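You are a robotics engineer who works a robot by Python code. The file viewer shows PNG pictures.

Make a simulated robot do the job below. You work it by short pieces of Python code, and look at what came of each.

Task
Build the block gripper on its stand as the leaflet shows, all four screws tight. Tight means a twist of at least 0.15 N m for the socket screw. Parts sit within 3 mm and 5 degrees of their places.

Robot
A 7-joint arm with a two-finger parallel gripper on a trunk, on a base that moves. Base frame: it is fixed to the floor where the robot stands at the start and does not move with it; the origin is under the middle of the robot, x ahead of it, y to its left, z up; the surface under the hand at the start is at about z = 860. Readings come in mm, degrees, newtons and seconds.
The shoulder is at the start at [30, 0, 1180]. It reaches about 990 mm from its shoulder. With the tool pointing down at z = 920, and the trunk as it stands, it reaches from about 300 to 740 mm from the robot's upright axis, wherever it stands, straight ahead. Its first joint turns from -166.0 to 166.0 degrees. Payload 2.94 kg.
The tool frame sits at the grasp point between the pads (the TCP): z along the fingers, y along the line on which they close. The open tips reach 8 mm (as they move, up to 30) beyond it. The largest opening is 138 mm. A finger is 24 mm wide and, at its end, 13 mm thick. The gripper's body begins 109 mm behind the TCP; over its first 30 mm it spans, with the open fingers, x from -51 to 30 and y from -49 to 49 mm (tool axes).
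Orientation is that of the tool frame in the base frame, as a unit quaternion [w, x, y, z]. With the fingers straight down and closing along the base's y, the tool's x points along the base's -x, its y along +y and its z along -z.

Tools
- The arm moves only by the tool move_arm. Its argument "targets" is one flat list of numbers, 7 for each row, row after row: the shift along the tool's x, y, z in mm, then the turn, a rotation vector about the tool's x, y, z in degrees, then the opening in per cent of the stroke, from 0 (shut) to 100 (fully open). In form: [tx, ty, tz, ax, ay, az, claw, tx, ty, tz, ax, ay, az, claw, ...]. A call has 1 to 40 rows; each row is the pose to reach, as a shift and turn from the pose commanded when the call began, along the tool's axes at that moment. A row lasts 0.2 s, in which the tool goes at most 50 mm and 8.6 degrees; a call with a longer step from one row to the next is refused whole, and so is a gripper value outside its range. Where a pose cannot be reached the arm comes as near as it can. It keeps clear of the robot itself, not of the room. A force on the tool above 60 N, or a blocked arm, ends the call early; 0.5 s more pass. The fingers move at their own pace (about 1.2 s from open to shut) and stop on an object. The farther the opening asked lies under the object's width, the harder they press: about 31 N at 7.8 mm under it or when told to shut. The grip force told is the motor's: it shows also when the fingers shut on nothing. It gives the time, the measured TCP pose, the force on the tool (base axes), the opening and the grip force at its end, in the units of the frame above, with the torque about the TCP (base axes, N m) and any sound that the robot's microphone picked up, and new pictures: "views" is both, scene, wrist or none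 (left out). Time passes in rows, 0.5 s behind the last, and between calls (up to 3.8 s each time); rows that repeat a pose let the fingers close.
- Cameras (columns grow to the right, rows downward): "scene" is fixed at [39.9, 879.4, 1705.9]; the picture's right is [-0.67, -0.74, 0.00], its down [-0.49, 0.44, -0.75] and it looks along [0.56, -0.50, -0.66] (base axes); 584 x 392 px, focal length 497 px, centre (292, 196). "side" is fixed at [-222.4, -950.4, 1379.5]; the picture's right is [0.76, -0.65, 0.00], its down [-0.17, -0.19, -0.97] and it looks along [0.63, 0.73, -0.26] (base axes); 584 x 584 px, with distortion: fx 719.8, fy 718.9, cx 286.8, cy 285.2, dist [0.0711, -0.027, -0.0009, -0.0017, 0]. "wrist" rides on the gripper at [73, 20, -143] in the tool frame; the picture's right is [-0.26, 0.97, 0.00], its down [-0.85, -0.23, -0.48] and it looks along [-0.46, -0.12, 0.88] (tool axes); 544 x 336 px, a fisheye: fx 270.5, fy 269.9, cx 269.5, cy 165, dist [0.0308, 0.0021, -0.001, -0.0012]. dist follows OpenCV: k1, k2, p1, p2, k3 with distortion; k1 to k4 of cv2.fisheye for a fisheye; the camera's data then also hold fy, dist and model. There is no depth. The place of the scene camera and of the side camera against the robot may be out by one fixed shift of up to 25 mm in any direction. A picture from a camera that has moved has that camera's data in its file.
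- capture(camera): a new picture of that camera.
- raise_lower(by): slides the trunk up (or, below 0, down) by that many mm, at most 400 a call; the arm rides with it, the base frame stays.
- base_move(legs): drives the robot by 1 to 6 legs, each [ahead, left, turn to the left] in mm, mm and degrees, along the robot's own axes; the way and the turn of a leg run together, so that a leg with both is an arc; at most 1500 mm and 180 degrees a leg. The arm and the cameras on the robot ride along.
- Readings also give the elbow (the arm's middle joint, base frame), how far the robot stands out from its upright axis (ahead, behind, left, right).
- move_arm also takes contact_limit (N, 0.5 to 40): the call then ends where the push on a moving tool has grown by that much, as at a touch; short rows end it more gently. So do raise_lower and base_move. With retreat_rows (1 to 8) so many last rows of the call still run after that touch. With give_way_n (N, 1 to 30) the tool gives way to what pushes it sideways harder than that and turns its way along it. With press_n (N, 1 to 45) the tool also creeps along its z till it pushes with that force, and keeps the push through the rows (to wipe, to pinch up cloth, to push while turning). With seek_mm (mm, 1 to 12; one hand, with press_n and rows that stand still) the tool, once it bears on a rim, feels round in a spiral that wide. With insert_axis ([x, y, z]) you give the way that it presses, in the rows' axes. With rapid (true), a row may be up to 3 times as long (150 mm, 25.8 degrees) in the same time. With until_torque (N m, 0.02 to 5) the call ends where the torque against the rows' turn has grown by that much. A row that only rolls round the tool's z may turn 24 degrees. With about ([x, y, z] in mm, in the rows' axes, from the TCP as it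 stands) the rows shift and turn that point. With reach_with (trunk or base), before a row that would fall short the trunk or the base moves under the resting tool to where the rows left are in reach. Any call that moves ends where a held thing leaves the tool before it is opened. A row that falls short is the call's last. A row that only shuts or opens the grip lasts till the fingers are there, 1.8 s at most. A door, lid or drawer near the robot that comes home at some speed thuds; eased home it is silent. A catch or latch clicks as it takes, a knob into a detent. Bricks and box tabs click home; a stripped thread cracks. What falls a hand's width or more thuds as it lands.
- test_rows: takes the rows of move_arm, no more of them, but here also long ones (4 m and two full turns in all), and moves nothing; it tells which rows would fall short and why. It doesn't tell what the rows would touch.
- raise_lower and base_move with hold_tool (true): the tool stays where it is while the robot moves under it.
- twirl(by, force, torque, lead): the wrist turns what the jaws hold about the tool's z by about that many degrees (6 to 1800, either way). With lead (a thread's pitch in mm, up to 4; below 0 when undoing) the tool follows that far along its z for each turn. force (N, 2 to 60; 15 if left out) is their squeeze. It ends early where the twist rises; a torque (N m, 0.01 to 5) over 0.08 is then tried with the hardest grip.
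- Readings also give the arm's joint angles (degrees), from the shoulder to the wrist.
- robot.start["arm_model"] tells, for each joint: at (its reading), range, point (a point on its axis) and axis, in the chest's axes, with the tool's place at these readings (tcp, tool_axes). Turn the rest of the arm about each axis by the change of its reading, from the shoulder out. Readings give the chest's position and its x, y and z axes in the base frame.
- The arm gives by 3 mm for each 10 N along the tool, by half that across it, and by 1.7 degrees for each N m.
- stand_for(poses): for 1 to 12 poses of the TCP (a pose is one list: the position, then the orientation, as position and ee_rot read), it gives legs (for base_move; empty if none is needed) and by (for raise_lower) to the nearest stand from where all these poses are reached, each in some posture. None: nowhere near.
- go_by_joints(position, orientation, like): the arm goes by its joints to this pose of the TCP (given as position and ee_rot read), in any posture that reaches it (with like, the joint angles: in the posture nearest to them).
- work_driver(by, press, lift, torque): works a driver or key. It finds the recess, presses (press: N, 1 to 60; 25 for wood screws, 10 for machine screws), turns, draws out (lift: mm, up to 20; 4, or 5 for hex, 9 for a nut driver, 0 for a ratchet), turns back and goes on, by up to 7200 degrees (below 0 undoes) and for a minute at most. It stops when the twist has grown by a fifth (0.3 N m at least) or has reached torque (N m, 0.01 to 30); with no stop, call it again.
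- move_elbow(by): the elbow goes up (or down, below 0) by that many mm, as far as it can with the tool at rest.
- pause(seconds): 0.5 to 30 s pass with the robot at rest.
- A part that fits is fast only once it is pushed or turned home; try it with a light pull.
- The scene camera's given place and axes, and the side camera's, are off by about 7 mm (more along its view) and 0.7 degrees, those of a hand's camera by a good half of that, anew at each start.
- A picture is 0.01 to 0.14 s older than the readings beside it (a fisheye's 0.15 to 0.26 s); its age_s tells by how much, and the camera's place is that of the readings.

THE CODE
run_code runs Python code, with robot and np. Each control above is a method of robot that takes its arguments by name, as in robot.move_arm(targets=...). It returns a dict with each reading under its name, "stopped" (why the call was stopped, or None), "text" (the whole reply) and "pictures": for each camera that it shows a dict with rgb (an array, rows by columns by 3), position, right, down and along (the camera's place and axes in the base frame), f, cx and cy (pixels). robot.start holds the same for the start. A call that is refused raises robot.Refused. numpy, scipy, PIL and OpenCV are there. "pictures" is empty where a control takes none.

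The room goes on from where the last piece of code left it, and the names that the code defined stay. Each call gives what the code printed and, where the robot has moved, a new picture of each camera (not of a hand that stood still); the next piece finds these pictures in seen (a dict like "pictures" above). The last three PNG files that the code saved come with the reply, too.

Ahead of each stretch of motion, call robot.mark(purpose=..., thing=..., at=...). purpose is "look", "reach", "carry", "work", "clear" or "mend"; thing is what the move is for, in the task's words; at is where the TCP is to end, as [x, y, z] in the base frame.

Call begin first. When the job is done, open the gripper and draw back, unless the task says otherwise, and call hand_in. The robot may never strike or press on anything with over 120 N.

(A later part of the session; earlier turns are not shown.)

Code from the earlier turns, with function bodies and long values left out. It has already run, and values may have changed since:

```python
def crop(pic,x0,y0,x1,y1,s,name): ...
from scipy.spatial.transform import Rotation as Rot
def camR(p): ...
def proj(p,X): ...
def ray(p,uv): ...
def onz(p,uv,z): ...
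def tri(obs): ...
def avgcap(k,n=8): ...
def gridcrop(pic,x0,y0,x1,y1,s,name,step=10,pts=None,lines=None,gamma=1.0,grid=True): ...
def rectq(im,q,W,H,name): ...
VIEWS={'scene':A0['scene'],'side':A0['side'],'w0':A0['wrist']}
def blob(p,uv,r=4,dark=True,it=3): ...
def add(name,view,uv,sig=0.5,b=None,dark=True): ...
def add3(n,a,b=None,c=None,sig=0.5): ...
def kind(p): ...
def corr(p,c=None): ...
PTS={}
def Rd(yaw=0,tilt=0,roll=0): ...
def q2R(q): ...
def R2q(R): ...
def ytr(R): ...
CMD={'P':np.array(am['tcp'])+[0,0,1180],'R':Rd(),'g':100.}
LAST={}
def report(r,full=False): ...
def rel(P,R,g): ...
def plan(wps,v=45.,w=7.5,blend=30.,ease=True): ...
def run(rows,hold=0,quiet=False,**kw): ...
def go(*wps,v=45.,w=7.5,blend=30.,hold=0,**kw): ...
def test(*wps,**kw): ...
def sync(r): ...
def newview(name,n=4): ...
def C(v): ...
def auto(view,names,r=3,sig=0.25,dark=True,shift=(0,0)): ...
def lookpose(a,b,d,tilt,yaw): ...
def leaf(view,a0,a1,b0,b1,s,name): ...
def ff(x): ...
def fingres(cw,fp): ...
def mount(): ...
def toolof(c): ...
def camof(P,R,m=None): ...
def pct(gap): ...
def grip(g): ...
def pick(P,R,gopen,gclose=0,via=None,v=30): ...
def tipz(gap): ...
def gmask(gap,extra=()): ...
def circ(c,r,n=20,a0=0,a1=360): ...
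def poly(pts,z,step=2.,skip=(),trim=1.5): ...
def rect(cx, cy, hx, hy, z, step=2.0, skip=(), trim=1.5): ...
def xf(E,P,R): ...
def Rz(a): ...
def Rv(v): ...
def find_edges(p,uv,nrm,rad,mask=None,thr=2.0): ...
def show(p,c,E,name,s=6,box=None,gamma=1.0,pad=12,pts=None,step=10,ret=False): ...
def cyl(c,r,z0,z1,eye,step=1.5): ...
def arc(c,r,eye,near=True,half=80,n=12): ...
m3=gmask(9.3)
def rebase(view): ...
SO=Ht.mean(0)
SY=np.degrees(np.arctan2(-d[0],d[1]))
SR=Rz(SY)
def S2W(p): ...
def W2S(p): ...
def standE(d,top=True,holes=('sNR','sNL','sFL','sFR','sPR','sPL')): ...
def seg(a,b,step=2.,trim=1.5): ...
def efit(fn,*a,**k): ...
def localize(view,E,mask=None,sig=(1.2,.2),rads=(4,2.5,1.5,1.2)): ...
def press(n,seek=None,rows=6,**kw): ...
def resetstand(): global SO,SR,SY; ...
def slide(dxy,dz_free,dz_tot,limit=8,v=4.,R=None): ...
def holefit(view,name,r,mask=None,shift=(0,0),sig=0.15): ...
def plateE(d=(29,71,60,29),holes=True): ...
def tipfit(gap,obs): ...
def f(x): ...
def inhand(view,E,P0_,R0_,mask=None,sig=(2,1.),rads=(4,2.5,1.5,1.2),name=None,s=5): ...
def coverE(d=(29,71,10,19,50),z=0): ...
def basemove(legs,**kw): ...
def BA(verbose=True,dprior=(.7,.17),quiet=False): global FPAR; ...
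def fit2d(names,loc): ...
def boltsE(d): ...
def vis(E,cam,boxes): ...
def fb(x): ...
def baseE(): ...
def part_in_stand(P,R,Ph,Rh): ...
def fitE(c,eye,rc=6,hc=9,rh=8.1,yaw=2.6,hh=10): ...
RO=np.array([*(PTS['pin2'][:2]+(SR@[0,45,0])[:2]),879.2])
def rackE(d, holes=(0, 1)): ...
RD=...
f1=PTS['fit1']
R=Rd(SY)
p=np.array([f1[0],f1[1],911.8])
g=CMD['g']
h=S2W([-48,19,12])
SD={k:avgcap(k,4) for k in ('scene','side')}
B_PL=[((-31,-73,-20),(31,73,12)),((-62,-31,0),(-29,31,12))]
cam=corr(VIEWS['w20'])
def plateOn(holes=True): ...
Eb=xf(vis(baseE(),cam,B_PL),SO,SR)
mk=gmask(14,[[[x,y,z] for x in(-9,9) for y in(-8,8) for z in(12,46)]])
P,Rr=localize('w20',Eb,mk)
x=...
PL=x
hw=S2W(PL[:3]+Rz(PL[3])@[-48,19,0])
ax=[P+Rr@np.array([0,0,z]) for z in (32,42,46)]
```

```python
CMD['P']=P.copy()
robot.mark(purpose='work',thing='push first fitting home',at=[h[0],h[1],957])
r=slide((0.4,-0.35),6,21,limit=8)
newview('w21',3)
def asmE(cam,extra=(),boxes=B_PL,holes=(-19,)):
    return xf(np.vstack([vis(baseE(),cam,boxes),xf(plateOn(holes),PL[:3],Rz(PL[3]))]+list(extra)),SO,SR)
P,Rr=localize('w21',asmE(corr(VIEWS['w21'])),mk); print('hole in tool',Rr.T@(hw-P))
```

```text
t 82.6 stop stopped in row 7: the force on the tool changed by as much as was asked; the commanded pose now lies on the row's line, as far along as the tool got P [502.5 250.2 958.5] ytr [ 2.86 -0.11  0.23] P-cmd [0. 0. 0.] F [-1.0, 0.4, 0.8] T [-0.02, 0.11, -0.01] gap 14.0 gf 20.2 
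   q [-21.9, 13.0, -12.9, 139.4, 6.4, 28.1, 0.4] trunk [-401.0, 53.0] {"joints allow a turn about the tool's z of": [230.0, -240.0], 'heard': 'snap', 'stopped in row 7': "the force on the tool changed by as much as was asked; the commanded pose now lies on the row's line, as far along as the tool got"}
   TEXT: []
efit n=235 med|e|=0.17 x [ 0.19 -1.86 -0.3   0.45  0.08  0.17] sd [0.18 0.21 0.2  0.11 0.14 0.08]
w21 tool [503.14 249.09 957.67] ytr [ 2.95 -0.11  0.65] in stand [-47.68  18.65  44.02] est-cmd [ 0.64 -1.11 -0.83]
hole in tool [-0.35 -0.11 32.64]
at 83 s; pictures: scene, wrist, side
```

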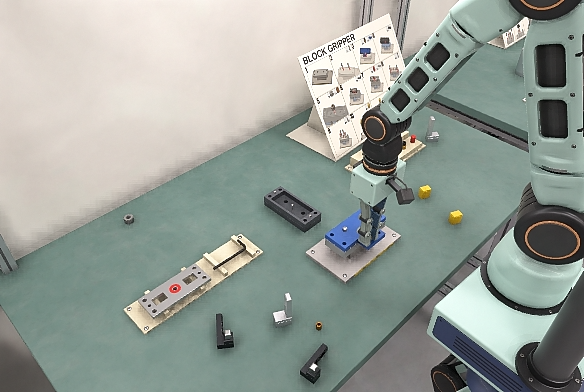

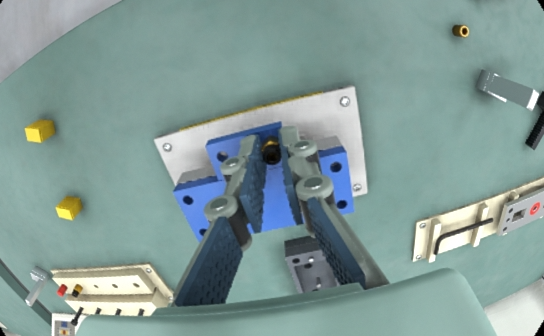

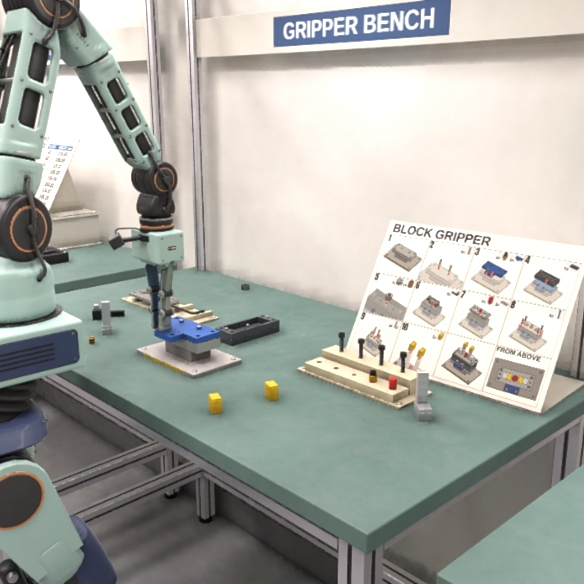

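```python
def run(rows,hold=0,quiet=False,**kw):
    rows=list(rows)+[rows[-1]]*hold
    while rows:
        part,rows=rows[:40],rows[40:]; start=(CMD['P'].copy(),CMD['R'].copy(),CMD['g'])
        r=robot.move_arm(targets=sum([rel(*x) for x in part],[]),**kw)
        if r['stopped'] is None and not any(k in kw for k in('press_n','give_way_n')):
            CMD['P'],CMD['R'],CMD['g']=part[-1]
        else:
            Pm=np.array(r['position']); st=r['stopped'] or ''
            if "row's line" in st and not kw.get('retreat_rows'):
                k=int(st.split('row ')[1].split(':')[0]); a=([start]+part)[k-1]; b=part[k-1]; d=b[0]-a[0]; L=np.linalg.norm(d)
                CMD['P']=a[0]+(d/L)*((Pm-a[0])@d/L) if L>1e-6 else Pm; CMD['R']=b[1]; CMD['g']=b[2]
            else: CMD['g']=part[-1][2]; CMD['P']=Pm; CMD['R']=q2R(r['ee_rot'])
            report(r); return r
    if not quiet: report(r)
    return r
def report(r,full=False):
    LAST['r']=r; P=np.array(r['position']); R=q2R(r['ee_rot'])
    extra={k:v for k,v in r.items() if k not in ('stopped','text','clock','position','ee_rot','force','torque','finger_gap','grip_force','joint angles','elbow','trunk travel left (down, up)','robot x, y, heading','stands out','chest position','chest axes','pictures') and not k.startswith('stopped in') and not k.startswith('joints allow')}
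    print('t',r.get('clock'),'stop',r['stopped'],'P',P,'ytr',ytr(R),'P-cmd',P-CMD['P'],'F',r['force'],'T',r['torque'],'gap',r['finger_gap'],'gf',r['grip_force'],'q',r['joint angles'],extra)
    ex=[l for l in r['text'].split('\n') if l.split(':')[0] not in r]
    if ex: print('   TEXT',ex)
CMD['P']=P+[-0.3,0.3,0]; CMD['R']=Rd(SY+0.2,0.05,0.2); R=Rd(SY)
robot.mark(purpose='clear',thing='first fitting',at=list(P+[0,0,40]))
run([grip(pct(24))]*2,quiet=True)
f2=PTS['fit2']
robot.mark(purpose='reach',thing='second fitting',at=[f2[0],f2[1],912])
go((CMD['P']+[0,0,40],R,pct(24)),([f2[0]-20,f2[1]+40,985],R,pct(26)),([f2[0],f2[1],950],R,pct(26)),([f2[0],f2[1],926],R,pct(26)),([f2[0],f2[1],915],R,pct(26)),hold=2)
newview('w22',4); P,Rr=localize('w22',rackE(RD),gmask(26)); print('fit in tool',Rr.T@(f2-P))
```

```text
t 86.7 stop None P [ 708.6 -136.6  917.5] ytr [ 2.41  0.11 -0.12] P-cmd [ 1.44 -0.43  2.5 ] F [1.1, -0.1, -0.3] T [-0.01, 0.01, 0.0] gap 25.5 gf 0.0 q [23.2, 54.0, -17.1, 74.0, 17.0, 54.4, -46.3] {'mean force': [-0.43, -0.26, -0.24]}
efit n=342 med|e|=0.14 x [ 0.19 -1.2  -0.52 -0.03  0.41 -0.03] sd [0.14 0.22 0.24 0.11 0.18 0.05]
w22 tool [ 707.92 -138.4   915.95] ytr [ 2.3  -0.43  0.01] in stand [ 139.01 -377.86    2.3 ] est-cmd [ 0.76 -2.23  0.95]
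fit in tool [ 0.55  2.26 16.83]
at 87 s; pictures: scene, wrist, side
```

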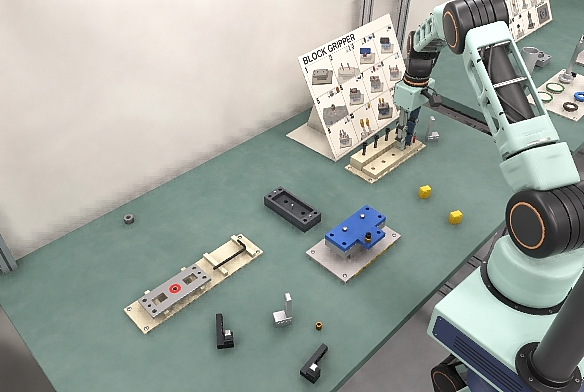

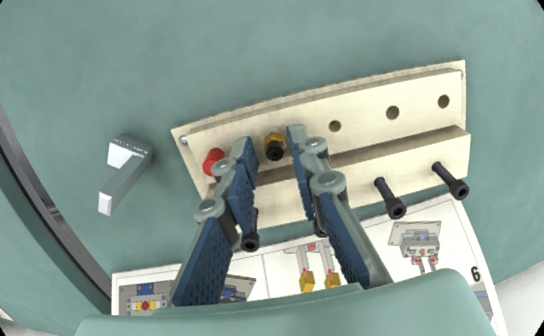

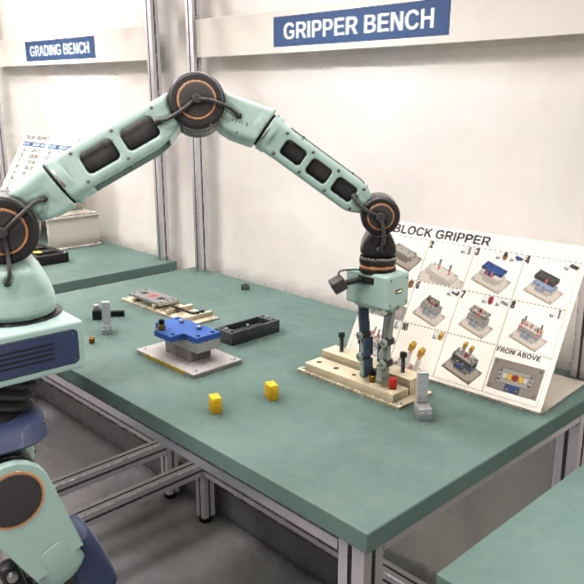

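```python
def rebase(P,Rr,a=0.6):
    Rm=Rot.from_matrix([Rr,q2R(LAST['r']['ee_rot'])]).mean(); 
    CMD['P']=np.array(P,float).copy(); CMD['R']=Rot.from_matrix([CMD['R'],Rm.as_matrix()]).mean(weights=[1-a,a]).as_matrix()
rebase(P,Rr); R=Rd(SY)
p=np.array([f2[0],f2[1]-0.3,912.2])
r=run([(p,R,pct(26))]*3+[(p,R,pct(18))]+[(p,R,pct(8.5))]*3)
newview('w23',3); P,Rr=localize('w23',rackE(RD),gmask(14)); print('fit in tool',Rr.T@(f2-P)); fz=(Rr.T@(f2-P))[2]
if 13<r['finger_gap']<15:
    rebase(P,Rr,0.4); g=CMD['g']; h=S2W(PL[:3]+Rz(PL[3])@[-48,-19,0])
    robot.mark(purpose='carry',thing='second fitting to the plate',at=[h[0],h[1],958])
    go((CMD['P']+[0,0,55],R,g),([h[0]+30,h[1]-40,995],R,g),([h[0],h[1],986],R,g),([h[0],h[1],973],R,g),hold=2)
    newview('w24',4)
    P,Rr=localize('w24',asmE(corr(VIEWS['w24']),holes=()),mk); print('hole in tool',Rr.T@(h-P))
    show(VIEWS['w24'],VIEWS['w24']['cam'],asmE(corr(VIEWS['w24']),holes=(-19,)),'a.png',5)
    gridcrop(VIEWS['w24'],240,110,305,175,14,'b.png',step=5,gamma=.7)
```

```text
t 88.6 stop None P [ 707.1 -134.8  913.2] ytr [ 2.86  0.11 -0.23] P-cmd [-0.06  1.67  1.  ] F [0.2, -0.1, 0.5] T [-0.01, 0.02, 0.0] gap 14.0 gf 19.2 q [23.0, 53.9, -16.9, 74.7, 16.9, 53.6, -46.7] {'mean force': [0.06, -0.23, 0.17]}
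efit n=338 med|e|=0.13 x [ 0.64 -1.42  0.85 -0.19  0.26 -0.01] sd [0.14 0.24 0.25 0.13 0.18 0.05]
w23 tool [ 707.21 -135.69  912.98] ytr [ 2.84 -0.25 -0.19] in stand [ 138.43 -375.13   -0.67] est-cmd [0.06 0.77 0.78]
fit in tool [ 0.02 -0.42 13.85]
t 91.5 stop None P [503.1 215.1 972.1] ytr [ 2.75  0.11 -0.  ] P-cmd [-2.1  3.7 -0.9] F [0.3, -0.9, 0.8] T [-0.02, -0.05, -0.02] gap 14.0 gf 19.3 q [-16.7, 10.2, -14.2, 139.9, 4.8, 30.2, -4.7] {'mean force': [0.22, -0.28, -1.01]}
efit n=241 med|e|=0.15 x [ 1.3  -1.1  -2.87  0.36  0.03  0.18] sd [0.22 0.23 0.21 0.1  0.13 0.08]
w24 tool [502.92 213.35 969.65] ytr [3.07 0.11 0.42] in stand [-49.56 -17.04  56.  ] est-cmd [-2.28  1.95 -3.35]
hole in tool [-2.09 -2.39 44.62]
at 92 s; pictures: scene, wrist, side, a.png, b.png
```

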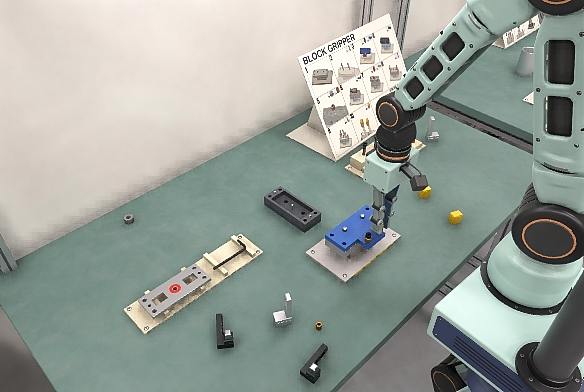

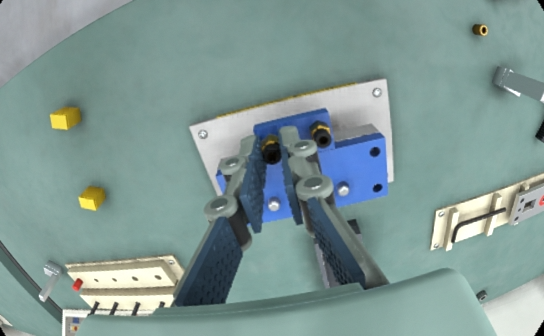

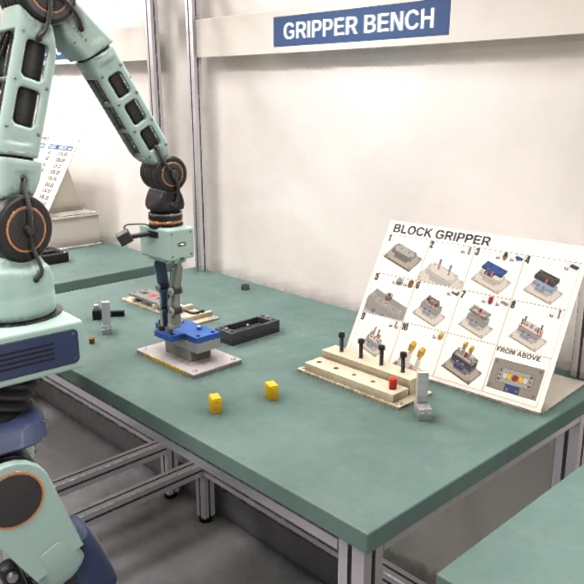

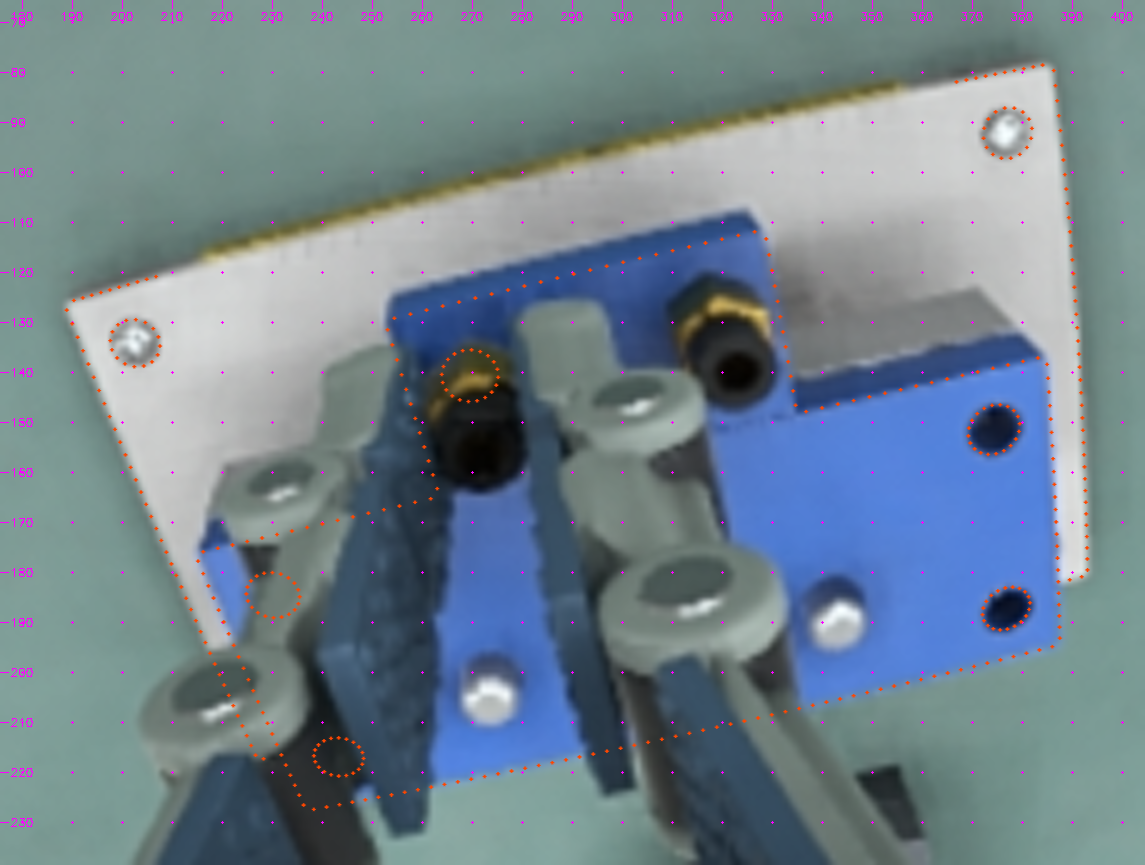

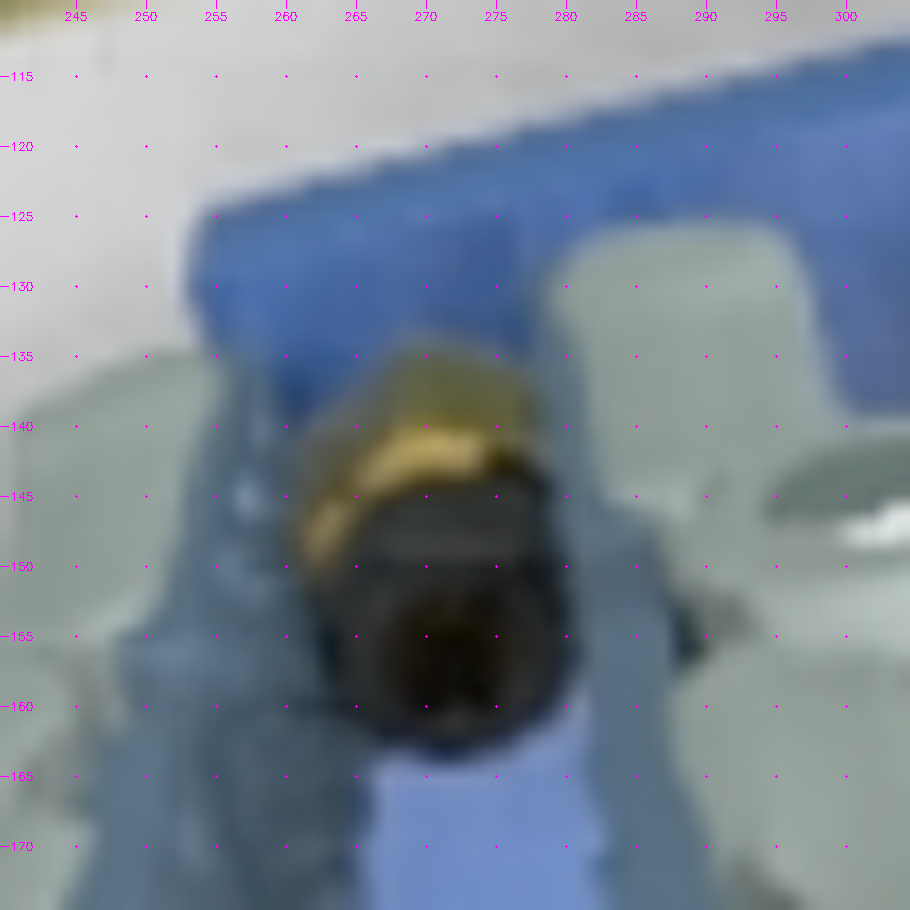

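```python
CMD['P']=P.copy(); CMD['R']=Rd(SY+0.2,0.1,0.1)
d=Rr@np.array([-2.2,-2.3,0])
robot.mark(purpose='work',thing='push second fitting home',at=[h[0],h[1],957])
p=CMD['P']+[d[0],d[1],0]; R=CMD['R']
r=run([(p,R,g)]*2+[(p+[0,0,-z],R,g) for z in (2,5,9,13,16)],contact_limit=8)
newview('w25',3)
P,Rr=localize('w25',asmE(corr(VIEWS['w25']),holes=()),mk); print('hole in tool',Rr.T@(h-P))
```

```text
t 93.3 stop stopped in row 6: the force on the tool changed by as much as was asked; the commanded pose now lies on the row's line, as far along as the tool got P [505.9 212.6 968.4] ytr [ 2.86  0.11 -0.12] P-cmd [0.66 1.43 0.  ] F [-0.5, -0.9, 3.6] T [-0.03, 0.03, 0.0] gap 14.0 gf 20.0 q [-15.9, 11.2, -14.2, 139.5, 5.3, 29.7, -5.9] {}
efit n=242 med|e|=0.18 x [ 1.03 -1.43 -1.47  0.65  0.67  0.11] sd [0.29 0.28 0.23 0.13 0.19 0.08]
w25 tool [506.4  209.09 967.01] ytr [ 3.07 -0.51  0.62] in stand [-46.27 -21.45  53.36] est-cmd [ 1.16 -2.08 -1.39]
hole in tool [ 0.71  1.92 42.02]
at 93 s; pictures: scene, wrist, side
```

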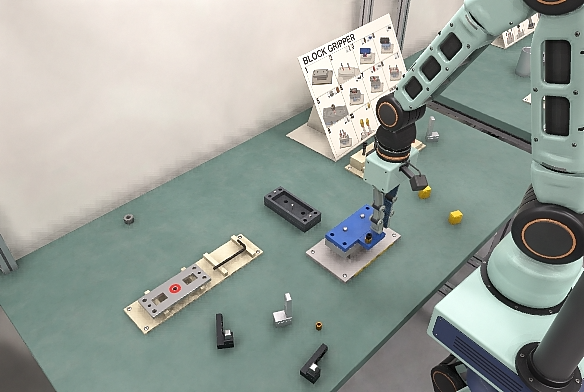

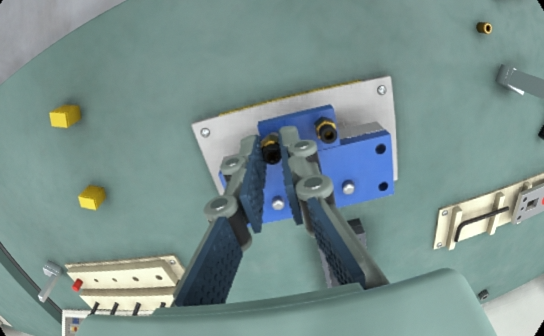

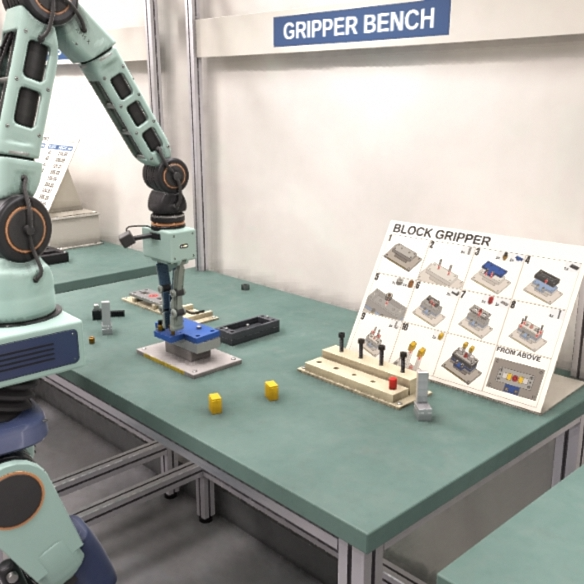

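```python
def objfit(view,E,Pw,Rw,mask,sig=(2,1.),name=None,s=5,tool=None):
    P,Rr=tool if tool is not None else (VIEWS[view]['tool'] if 'tool' in VIEWS[view] else toolof(corr(VIEWS[view])))
    return inhand(view,E,Rr.T@(Pw-P),Rr.T@Rw,mask,sig,name=name,s=s)
Ep=plateOn(())
for v,hy in (('w20',19),('w21',19),('w24',-19),('w25',-19)):
    Po,Ro=objfit(v,Ep if hy<0 else plateOn((-19,)),S2W(PL[:3]),SR,mk,name='a.png'); print(v,'hole in tool',Po+Ro@[-48,hy,0],'plate normal in tool',Ro[:,2]*57.3)
    Eb=xf(vis(baseE(),corr(VIEWS[v]),B_PL),SO,SR); P,Rr=localize(v,Eb,mk); part_in_stand(P,Rr,Po,Ro)
gridcrop(VIEWS['w25'],240,110,305,175,14,'b.png',step=5,gamma=.7)
```

```text
efit n=135 med|e|=0.13 x [-0.04  0.05  0.12  0.26  0.02  0.04] sd [0.17 0.12 0.28 0.3  0.42 0.16]
w20 hole in tool [-1.11 -0.28 49.47] plate normal in tool [ -0.16   0.56 -57.3 ]
efit n=128 med|e|=0.12 x [ 2.18 -0.5  -1.28 -0.03  0.01 -0.06] sd [0.34 0.46 0.32 0.18 0.18 0.08]
w20 tool [502.24 249.44 974.3 ] ytr [2.77 0.14 0.3 ] in stand [-48.57  19.05  60.65] est-cmd [-0.57  0.02 -0.7 ]
part in stand [ 0.66 -0.01 11.25] rot [-0.26  0.02 -0.04]
efit n=109 med|e|=0.11 x [-0.06 -0.01 -0.43 -0.07 -0.87  0.07] sd [0.17 0.12 0.26 0.31 0.4  0.17]
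w21 hole in tool [-0.45 -0.02 32.92] plate normal in tool [  0.98   0.59 -57.29]
efit n=126 med|e|=0.10 x [ 0.16 -0.84 -0.42  0.04 -0.01 -0.01] sd [0.28 0.43 0.29 0.18 0.17 0.08]
w21 tool [503.12 250.11 957.55] ytr [ 2.77 -0.04  0.24] in stand [-47.66  19.67  43.9 ] est-cmd [ 0.62 -0.09 -0.95]
part in stand [ 0.67  0.57 11.88] rot [-0.34 -0.94 -0.26]
efit n=123 med|e|=0.14 x [-0.08  0.07  0.32 -0.29 -0.23  0.01] sd [0.59 0.3  1.   0.39 0.54 0.22]
w24 hole in tool [-2.15 -2.28 45.22] plate normal in tool [  0.12   0.13 -57.3 ]
efit n=117 med|e|=0.09 x [ 1.25  0.01 -2.44 -0.04  0.03  0.04] sd [0.36 0.49 0.26 0.19 0.19 0.08]
w24 tool [502.86 214.46 970.08] ytr [2.92 0.08 0.02] in stand [-49.56 -15.92  56.43] est-cmd [-2.34  3.06 -2.92]
part in stand [ 0.72  0.7  11.34] rot [-0.11 -0.2  -0.16]
efit n=128 med|e|=0.12 x [-0.46  0.09  0.46 -0.61 -1.48 -0.22] sd [0.6  0.36 1.07 0.42 0.64 0.23]
w25 hole in tool [ 0.16  1.86 43.92] plate normal in tool [  1.99   0.   -57.27]
efit n=117 med|e|=0.10 x [-0.09  0.04 -1.07  0.07  0.03 -0.06] sd [0.33 0.59 0.27 0.23 0.18 0.08]
w25 tool [505.28 210.57 967.41] ytr [2.91 0.1  0.01] in stand [-47.32 -19.93  53.77] est-cmd [ 0.05 -0.6  -0.99]
part in stand [ 0.54  0.99 11.6 ] rot [ 0.01 -2.09  0.05]
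at 93 s; pictures: a.png, b.png
```

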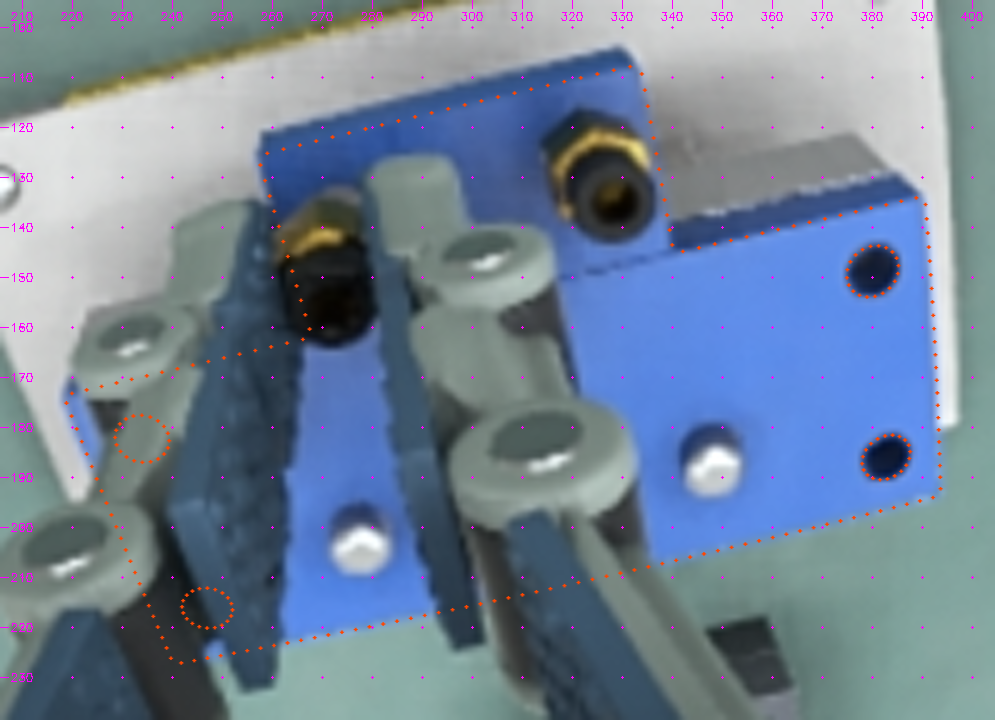

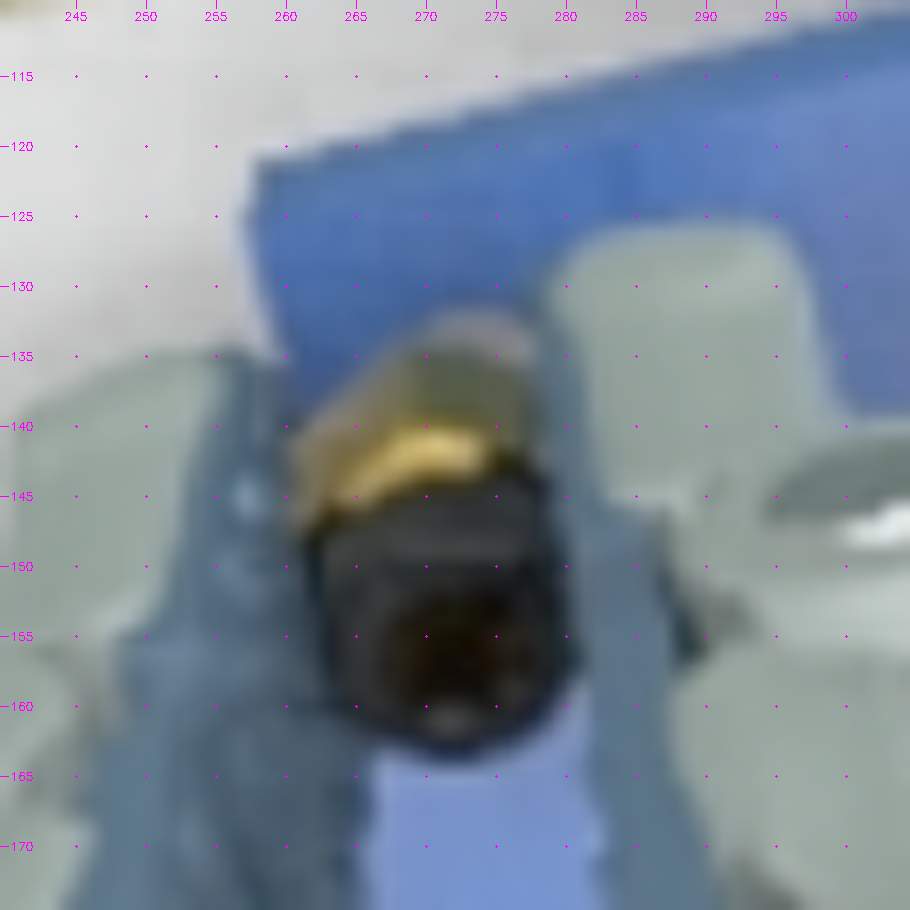

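```python
p=CMD['P']+[0,0,3]
r=run([(p,R,g),(p+[-0.3,1.5,0],R,g)],hold=2)
newview('w26',3)
Po,Ro=objfit('w26',Ep,S2W(PL[:3]),SR,mk); hh=Po+Ro@[-48,-19,0]; print('hole in tool',hh,'plate normal',Ro[:,2]*57.3)
P,Rr=localize('w26',xf(vis(baseE(),corr(VIEWS['w26']),B_PL),SO,SR),mk); part_in_stand(P,Rr,Po,Ro)
if abs(hh[1])<0.6 and abs(hh[0]+0.2)<0.8:
    p=CMD['P'].copy(); r=run([(p+[0,0,-z],R,g) for z in (2,5,9,13,16.5)],contact_limit=8)
```

```text
t 94.1 stop None P [506.1 212.7 971.4] ytr [ 2.86  0.23 -0.12] P-cmd [1.16 0.03 0.  ] F [-0.2, 0.4, 0.0] T [0.0, -0.02, -0.04] gap 14.0 gf 19.3 q [-16.3, 10.8, -14.2, 139.4, 5.0, 30.2, -5.2] {'mean force': [0.4, -0.19, -0.08]}
efit n=129 med|e|=0.15 x [-0.4   2.14 -0.56  0.33  0.01 -0.08] sd [0.46 0.23 0.77 0.38 0.4  0.22]
hole in tool [ 0.75 -0.28 44.73] plate normal [ -0.05   0.17 -57.3 ]
efit n=118 med|e|=0.09 x [-0.46 -0.96 -0.58  0.    0.02 -0.13] sd [0.33 0.48 0.25 0.18 0.18 0.08]
w26 tool [505.73 213.02 969.84] ytr [ 2.84  0.03 -0.16] in stand [-46.76 -17.5   56.19] est-cmd [ 0.79  0.35 -1.56]
part in stand [ 0.53  1.06 11.33] rot [-0.33  0.02 -0.05]
at 94 s; pictures: scene, wrist, side
```

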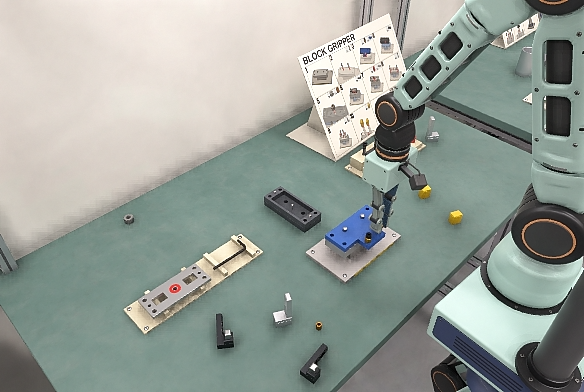

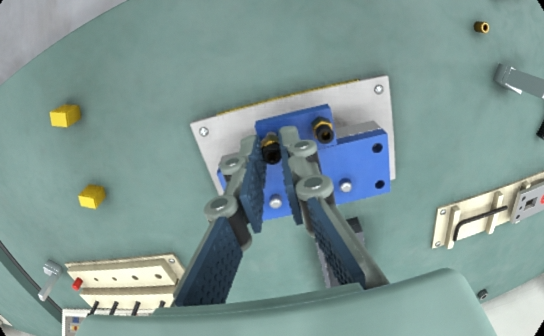

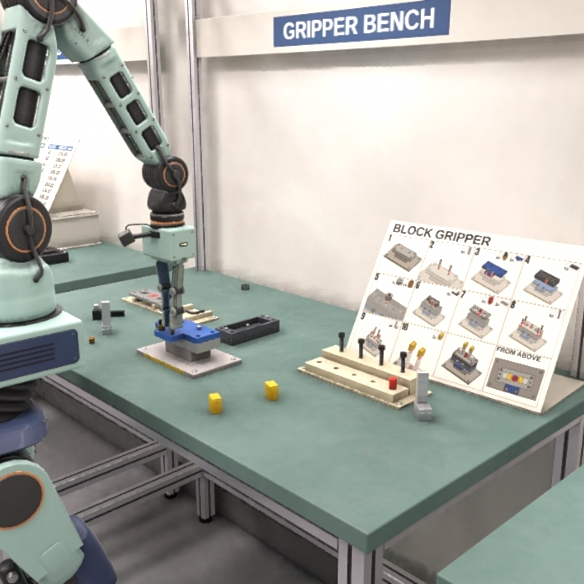

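```python
p=CMD['P']+[-0.4,0,0]; r=run([(p+[0,0,-z],R,g) for z in (0.7,2,5,9,13,16.5)],contact_limit=8)
newview('w27',3)
Po,Ro=objfit('w27',Ep,S2W(PL[:3]),SR,mk); hh=Po+Ro@[-48,-19,0]; print('hole in tool',hh,'plate normal',Ro[:,2]*57.3)
P,Rr=localize('w27',xf(vis(baseE(),corr(VIEWS['w27']),B_PL),SO,SR),mk); _=part_in_stand(P,Rr,Po,Ro)
```

```text
t 96.0 stop stopped in row 6: the force on the tool changed by as much as was asked; the commanded pose now lies on the row's line, as far along as the tool got P [505.9 212.8 958.3] ytr [ 2.86 -0.   -0.11] P-cmd [1.36 0.13 0.  ] F [-0.8, 0.9, 1.0] T [0.01, 0.11, -0.02] gap 14.0 gf 20.0 q [-15.6, 12.8, -13.6, 139.7, 6.2, 28.1, -6.4] {'heard': 'snap'}
efit n=121 med|e|=0.12 x [ 0.58  2.53 -1.1  -0.13 -1.14  0.16] sd [0.35 0.19 0.5  0.3  0.37 0.2 ]
hole in tool [ 0.05  0.07 33.45] plate normal [  1.21  -0.01 -57.29]
efit n=115 med|e|=0.11 x [ 0.89 -1.51 -0.72 -0.05  0.25  0.08] sd [0.61 0.59 0.29 0.24 0.41 0.09]
w27 tool [505.42 212.43 957.86] ytr [ 2.87 -0.32  0.07] in stand [-47.1  -18.07  44.21] est-cmd [ 0.88 -0.24 -0.44]
part in stand [ 0.69  0.97 11.53] rot [ 0.09 -0.88 -0.09]
at 96 s; pictures: scene, wrist, side
```

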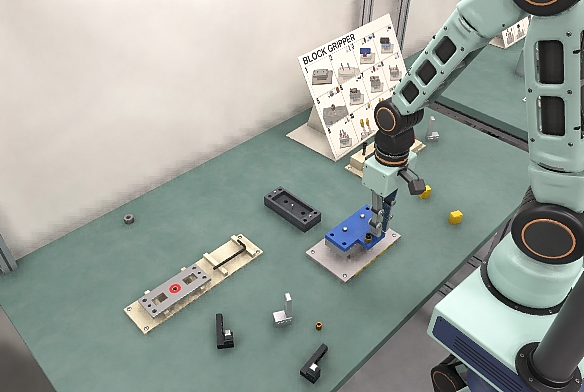

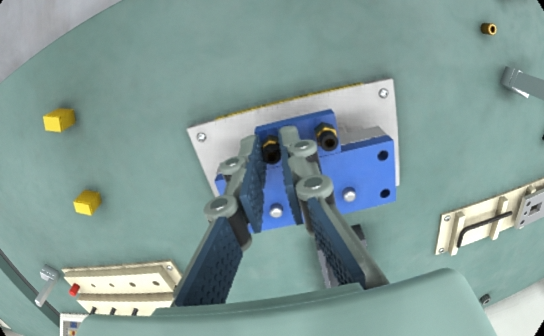

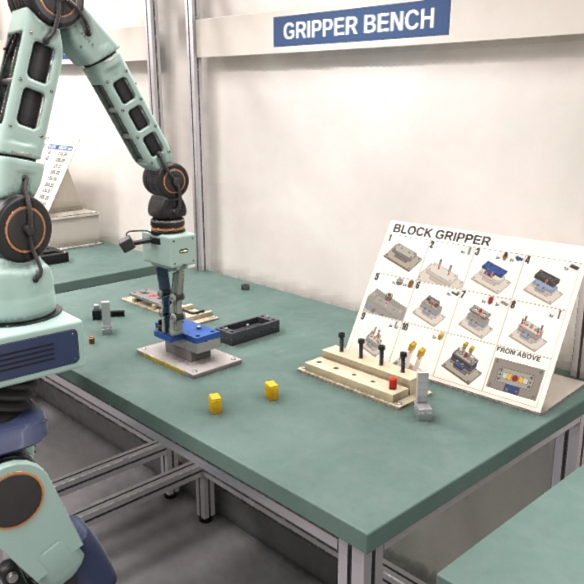

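```python
PL=np.array([0.65,0.95,11.4,-0.08])
Hh=np.array([PTS[n] for n in ('hNR','hNL','hFL','hFR')]); HO=Hh.mean(0); d=(Hh[3]-Hh[0])+(Hh[2]-Hh[1]); HY=np.degrees(np.arctan2(d[1],d[0]))-90; print(HO,HY)
CMD['P']=(CMD['P']+P)/2
robot.mark(purpose='clear',thing='second fitting',at=list(P+[0,0,40]))
run([grip(pct(24))]*2,quiet=True)
robot.mark(purpose='reach',thing='housing',at=[HO[0],HO[1],902])
R=Rd(HY+90)
go((CMD['P']+[0,0,35],None,pct(24)),([HO[0]-30,HO[1]-5,985],R,pct(70)),([HO[0],HO[1],955],R,pct(72)),([HO[0],HO[1],930],R,pct(72)),hold=2)
newview('w28',6)
gridcrop(VIEWS['w28'],180,30,380,260,5,'a.png',gamma=.6,pts=proj(corr(VIEWS['w28']),np.array(list(PTS.values()))))
```

```text
[731.35 264.58 886.31] -86.57536016403621
t 99.2 stop None P [731.8 264.5 931.6] ytr [ 2.98  0.33 -0.35] P-cmd [ 0.45 -0.08  1.6 ] F [-1.0, 0.5, 0.0] T [-0.01, 0.02, 0.02] gap 71.0 gf 0.1 q [-14.2, 41.7, -9.6, 93.9, 8.7, 44.7, -2.6] {'mean force': [0.54, -0.05, -0.58]}
at 99 s; pictures: scene, wrist, side, a.png
```

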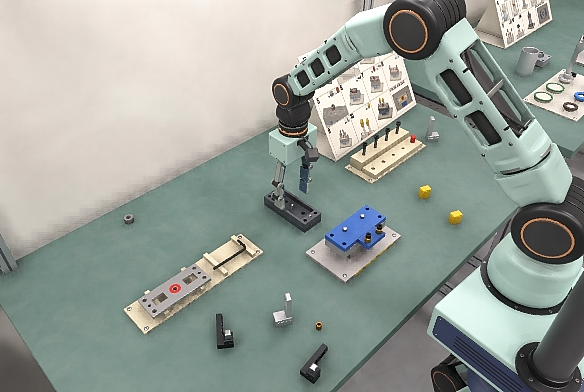

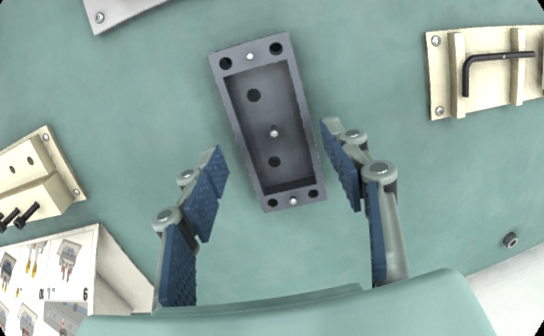

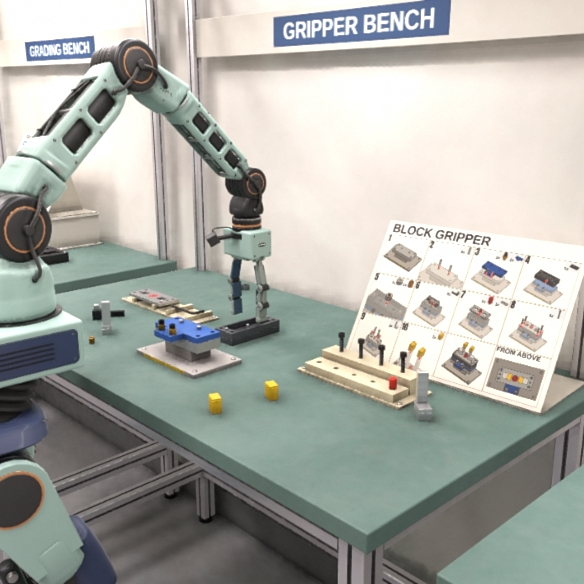

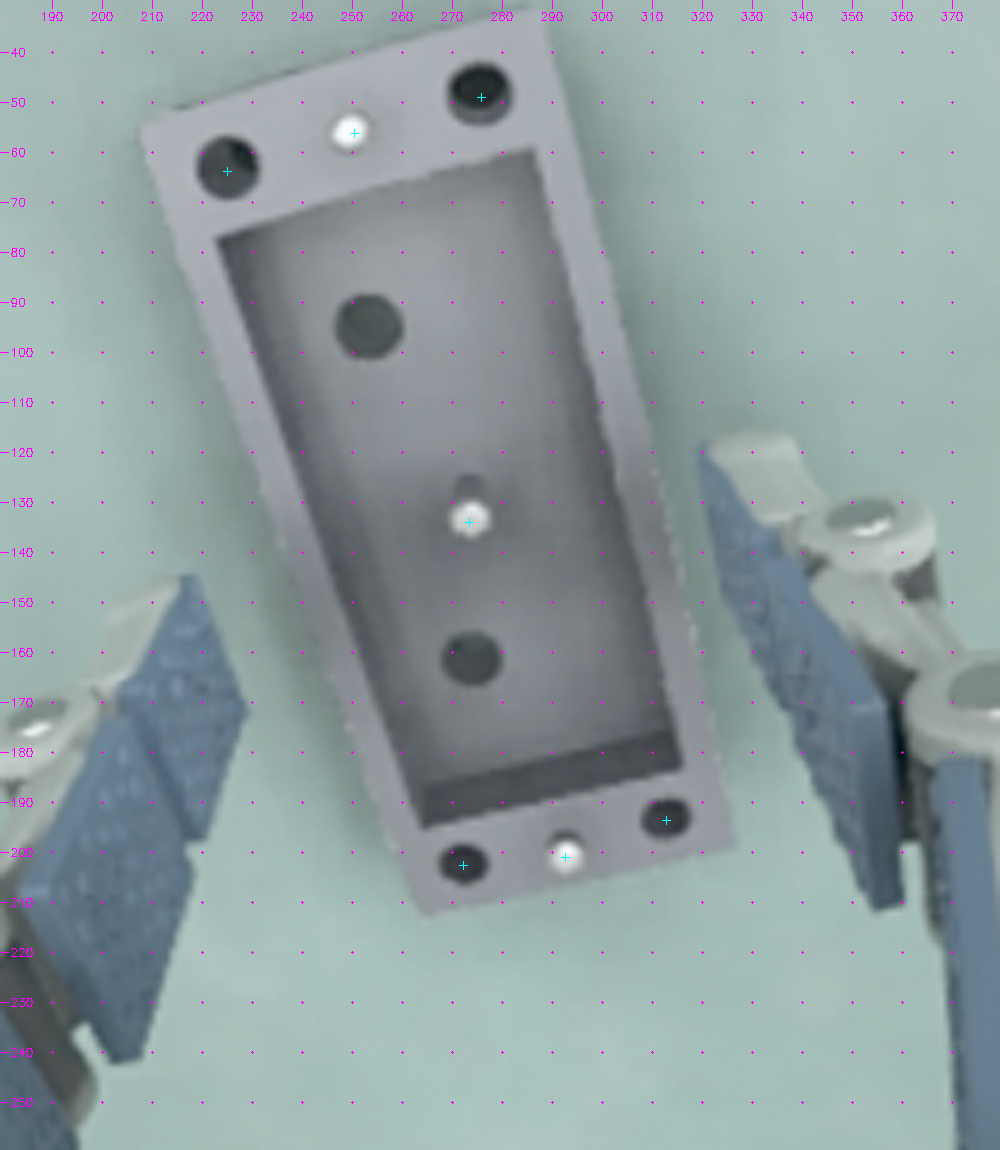

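```python
def housE(d,floor=True,pocket=True):
    # d: half x, half y, pocket half x, pocket half y, pocket depth ; origin = middle of the top face
    E=[rect(0,0,d[0],d[1],0,2.5)]+[circ([x,y,0],4.5) for x in(-18,18) for y in(-61,61)]
    if pocket: E+=[rect(0,0,d[2],d[3],0,2.5)]
    if floor: E+=[circ([8,y,-d[4]],5.3) for y in(-30,30)]
    return np.vstack(E)
p28=VIEWS['w28']; P0_,R0_=toolof(corr(p28)); m71=gmask(71)
def f(x):
    Pw=HO+[x[5],x[6],x[7]]; Rw=Rz(HY+x[8]); E=np.vstack([housE(x[:5]),seg([-x[2],x[3],-x[4]],[x[2],x[3],-x[4]])])
    return [(p28,camof(P0_,R0_),xf(E,Pw,Rw),m71)]
x=efit(f,[29,71,23,51,16,0,0,0,0],[1,1,2,2,3,1,1,1,1]); HD=x[:5]; HO=HO+x[5:8]; HY+=x[8]
show(p28,camof(P0_,R0_),f(np.r_[HD,0,0,0,0])[0][2],'a.png',5,gamma=.6)
print(HO,HY,P0_)
def f(x):
    return [(VIEWS['scene'],C('scene'),xf(np.vstack([seg([-29,-71,-x[0]],[-29,71,-x[0]]),seg([-29,-71,-x[0]],[29,-71,-x[0]]),seg([29,-71,x[1]],[29,71,x[1]]),seg([29,71,x[1]],[-29,71,x[1]])]),HO,Rz(HY)),None),(VIEWS['side'],C('side'),xf(np.vstack([seg([29,-71,-x[0]],[29,71,-x[0]]),seg([-29,-71,x[1]],[-29,71,x[1]])]),HO,Rz(HY)),None)]
efit(f,[28,0],[3,3],rads=(1.5,1.2))
for n,uv in (('hpinN',(249.5,55.8)),('hpinF',(292.8,201)),('hshaft',(273.5,133.3))):
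    d=ray(camof(P0_,R0_),uv)[0]; o=camof(P0_,R0_)['position']; print(n,[(((o+d*(HO[2]+h-o[2])/d[2])-HO)@Rz(HY)).round(1) for h in (-2,0,4,6)],((PTS[n]-HO)@Rz(HY)))
```

```text
efit n=414 med|e|=0.14 x [28.79 70.63 23.1  52.25 14.4  -0.44  0.09  0.2  -0.  ] sd [0.1  0.14 0.07 0.13 0.32 0.11 0.05 0.28 0.06]
[730.9  264.67 886.51] -86.57803618020067 [732.7  262.88 931.34]
efit n=334 med|e|=0.29 x [28.39 -1.62] sd [0.19 0.42]
hpinN [array([  0.6, -60.8,  -2. ]), array([  0.4, -60.9,   0. ]), array([ -0. , -61.3,   4. ]), array([ -0.3, -61.4,   6. ])] [ -0.5  -60.75   3.81]
hpinF [array([ 0.6, 65.9, -2. ]), array([ 0.4, 64.4,  0. ]), array([-0.1, 61.5,  4. ]), array([-0.3, 60. ,  6. ])] [ 0.03 61.    4.66]
hshaft [array([ 0.2, -0.1, -2. ]), array([-0. , -0.8,  0. ]), array([-0.5, -2.4,  4. ]), array([-0.7, -3.2,  6. ])] [ 0.27  0.25 -1.34]
at 99 s; pictures: a.png
```

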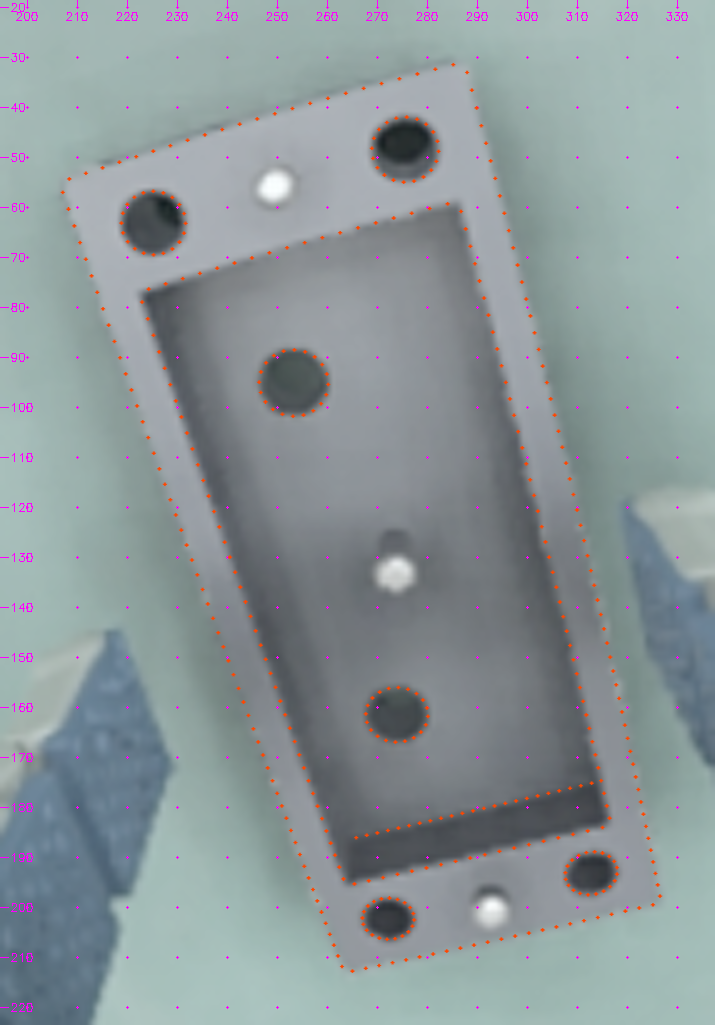

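```python
CMD['P']=(CMD['P']+2*P0_)/3; R=Rd(HY+90); CMD['R']=Rd(3.15,0.15,-0.15)
r=go(([HO[0],HO[1],903],R,pct(67)),v=15,hold=2)
newview('w29',3)
EH=housE(HD); Ph,Rh=inhand('w29',EH,R.T@(HO-CMD['P']),R.T@Rz(HY),gmask(67)); print(Ph,Rh)
p=CMD['P']+R@np.array([Ph[0],Ph[1],Ph[2]-16.4])*0.8
r=run([(p,R,pct(64))]*2+[(p,R,pct(52.5))]*3)
newview('w30',3); Ph,Rh=inhand('w30',EH,np.array([0,0,16.4]),Rh,gmask(58),name='a.png'); print(Ph,Rh)
```

```text
t 100.4 stop None P [729.1 265.4 904.2] ytr [3.32 0.   0.11] P-cmd [-1.8   0.73  1.2 ] F [-0.6, -0.2, -0.1] T [-0.02, 0.0, 0.02] gap 67.0 gf 0.0 q [-13.5, 44.4, -8.7, 94.2, 9.3, 42.1, -3.4] {'mean force': [0.0, 0.14, 0.05]}
efit n=382 med|e|=0.15 x [-0.99  0.72  0.59  0.11 -0.05 -0.08] sd [0.06 0.05 0.21 0.36 0.17 0.06]
[-0.99  0.72 17.08] [[-0. -1.  0.]
 [-1.  0.  0.]
 [-0. -0. -1.]]
t 101.8 stop None P [731.  265.3 904. ] ytr [3.32 0.   0.11] P-cmd [-0.66  0.01  1.54] F [0.0, -0.3, 0.0] T [-0.07, -0.16, 0.02] gap 57.9 gf 18.6 q [-13.6, 44.6, -8.7, 93.9, 9.3, 42.2, -3.3] {'mean force': [-0.04, -0.3, 0.1]}
efit n=337 med|e|=0.16 x [ 0.21 -0.01  0.22 -0.11  0.05  0.04] sd [0.06 0.06 0.23 0.35 0.19 0.06]
[ 0.21 -0.01 16.62] [[-0. -1.  0.]
 [-1.  0.  0.]
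 [-0. -0. -1.]]
at 102 s; pictures: scene, wrist, side, a.png
```

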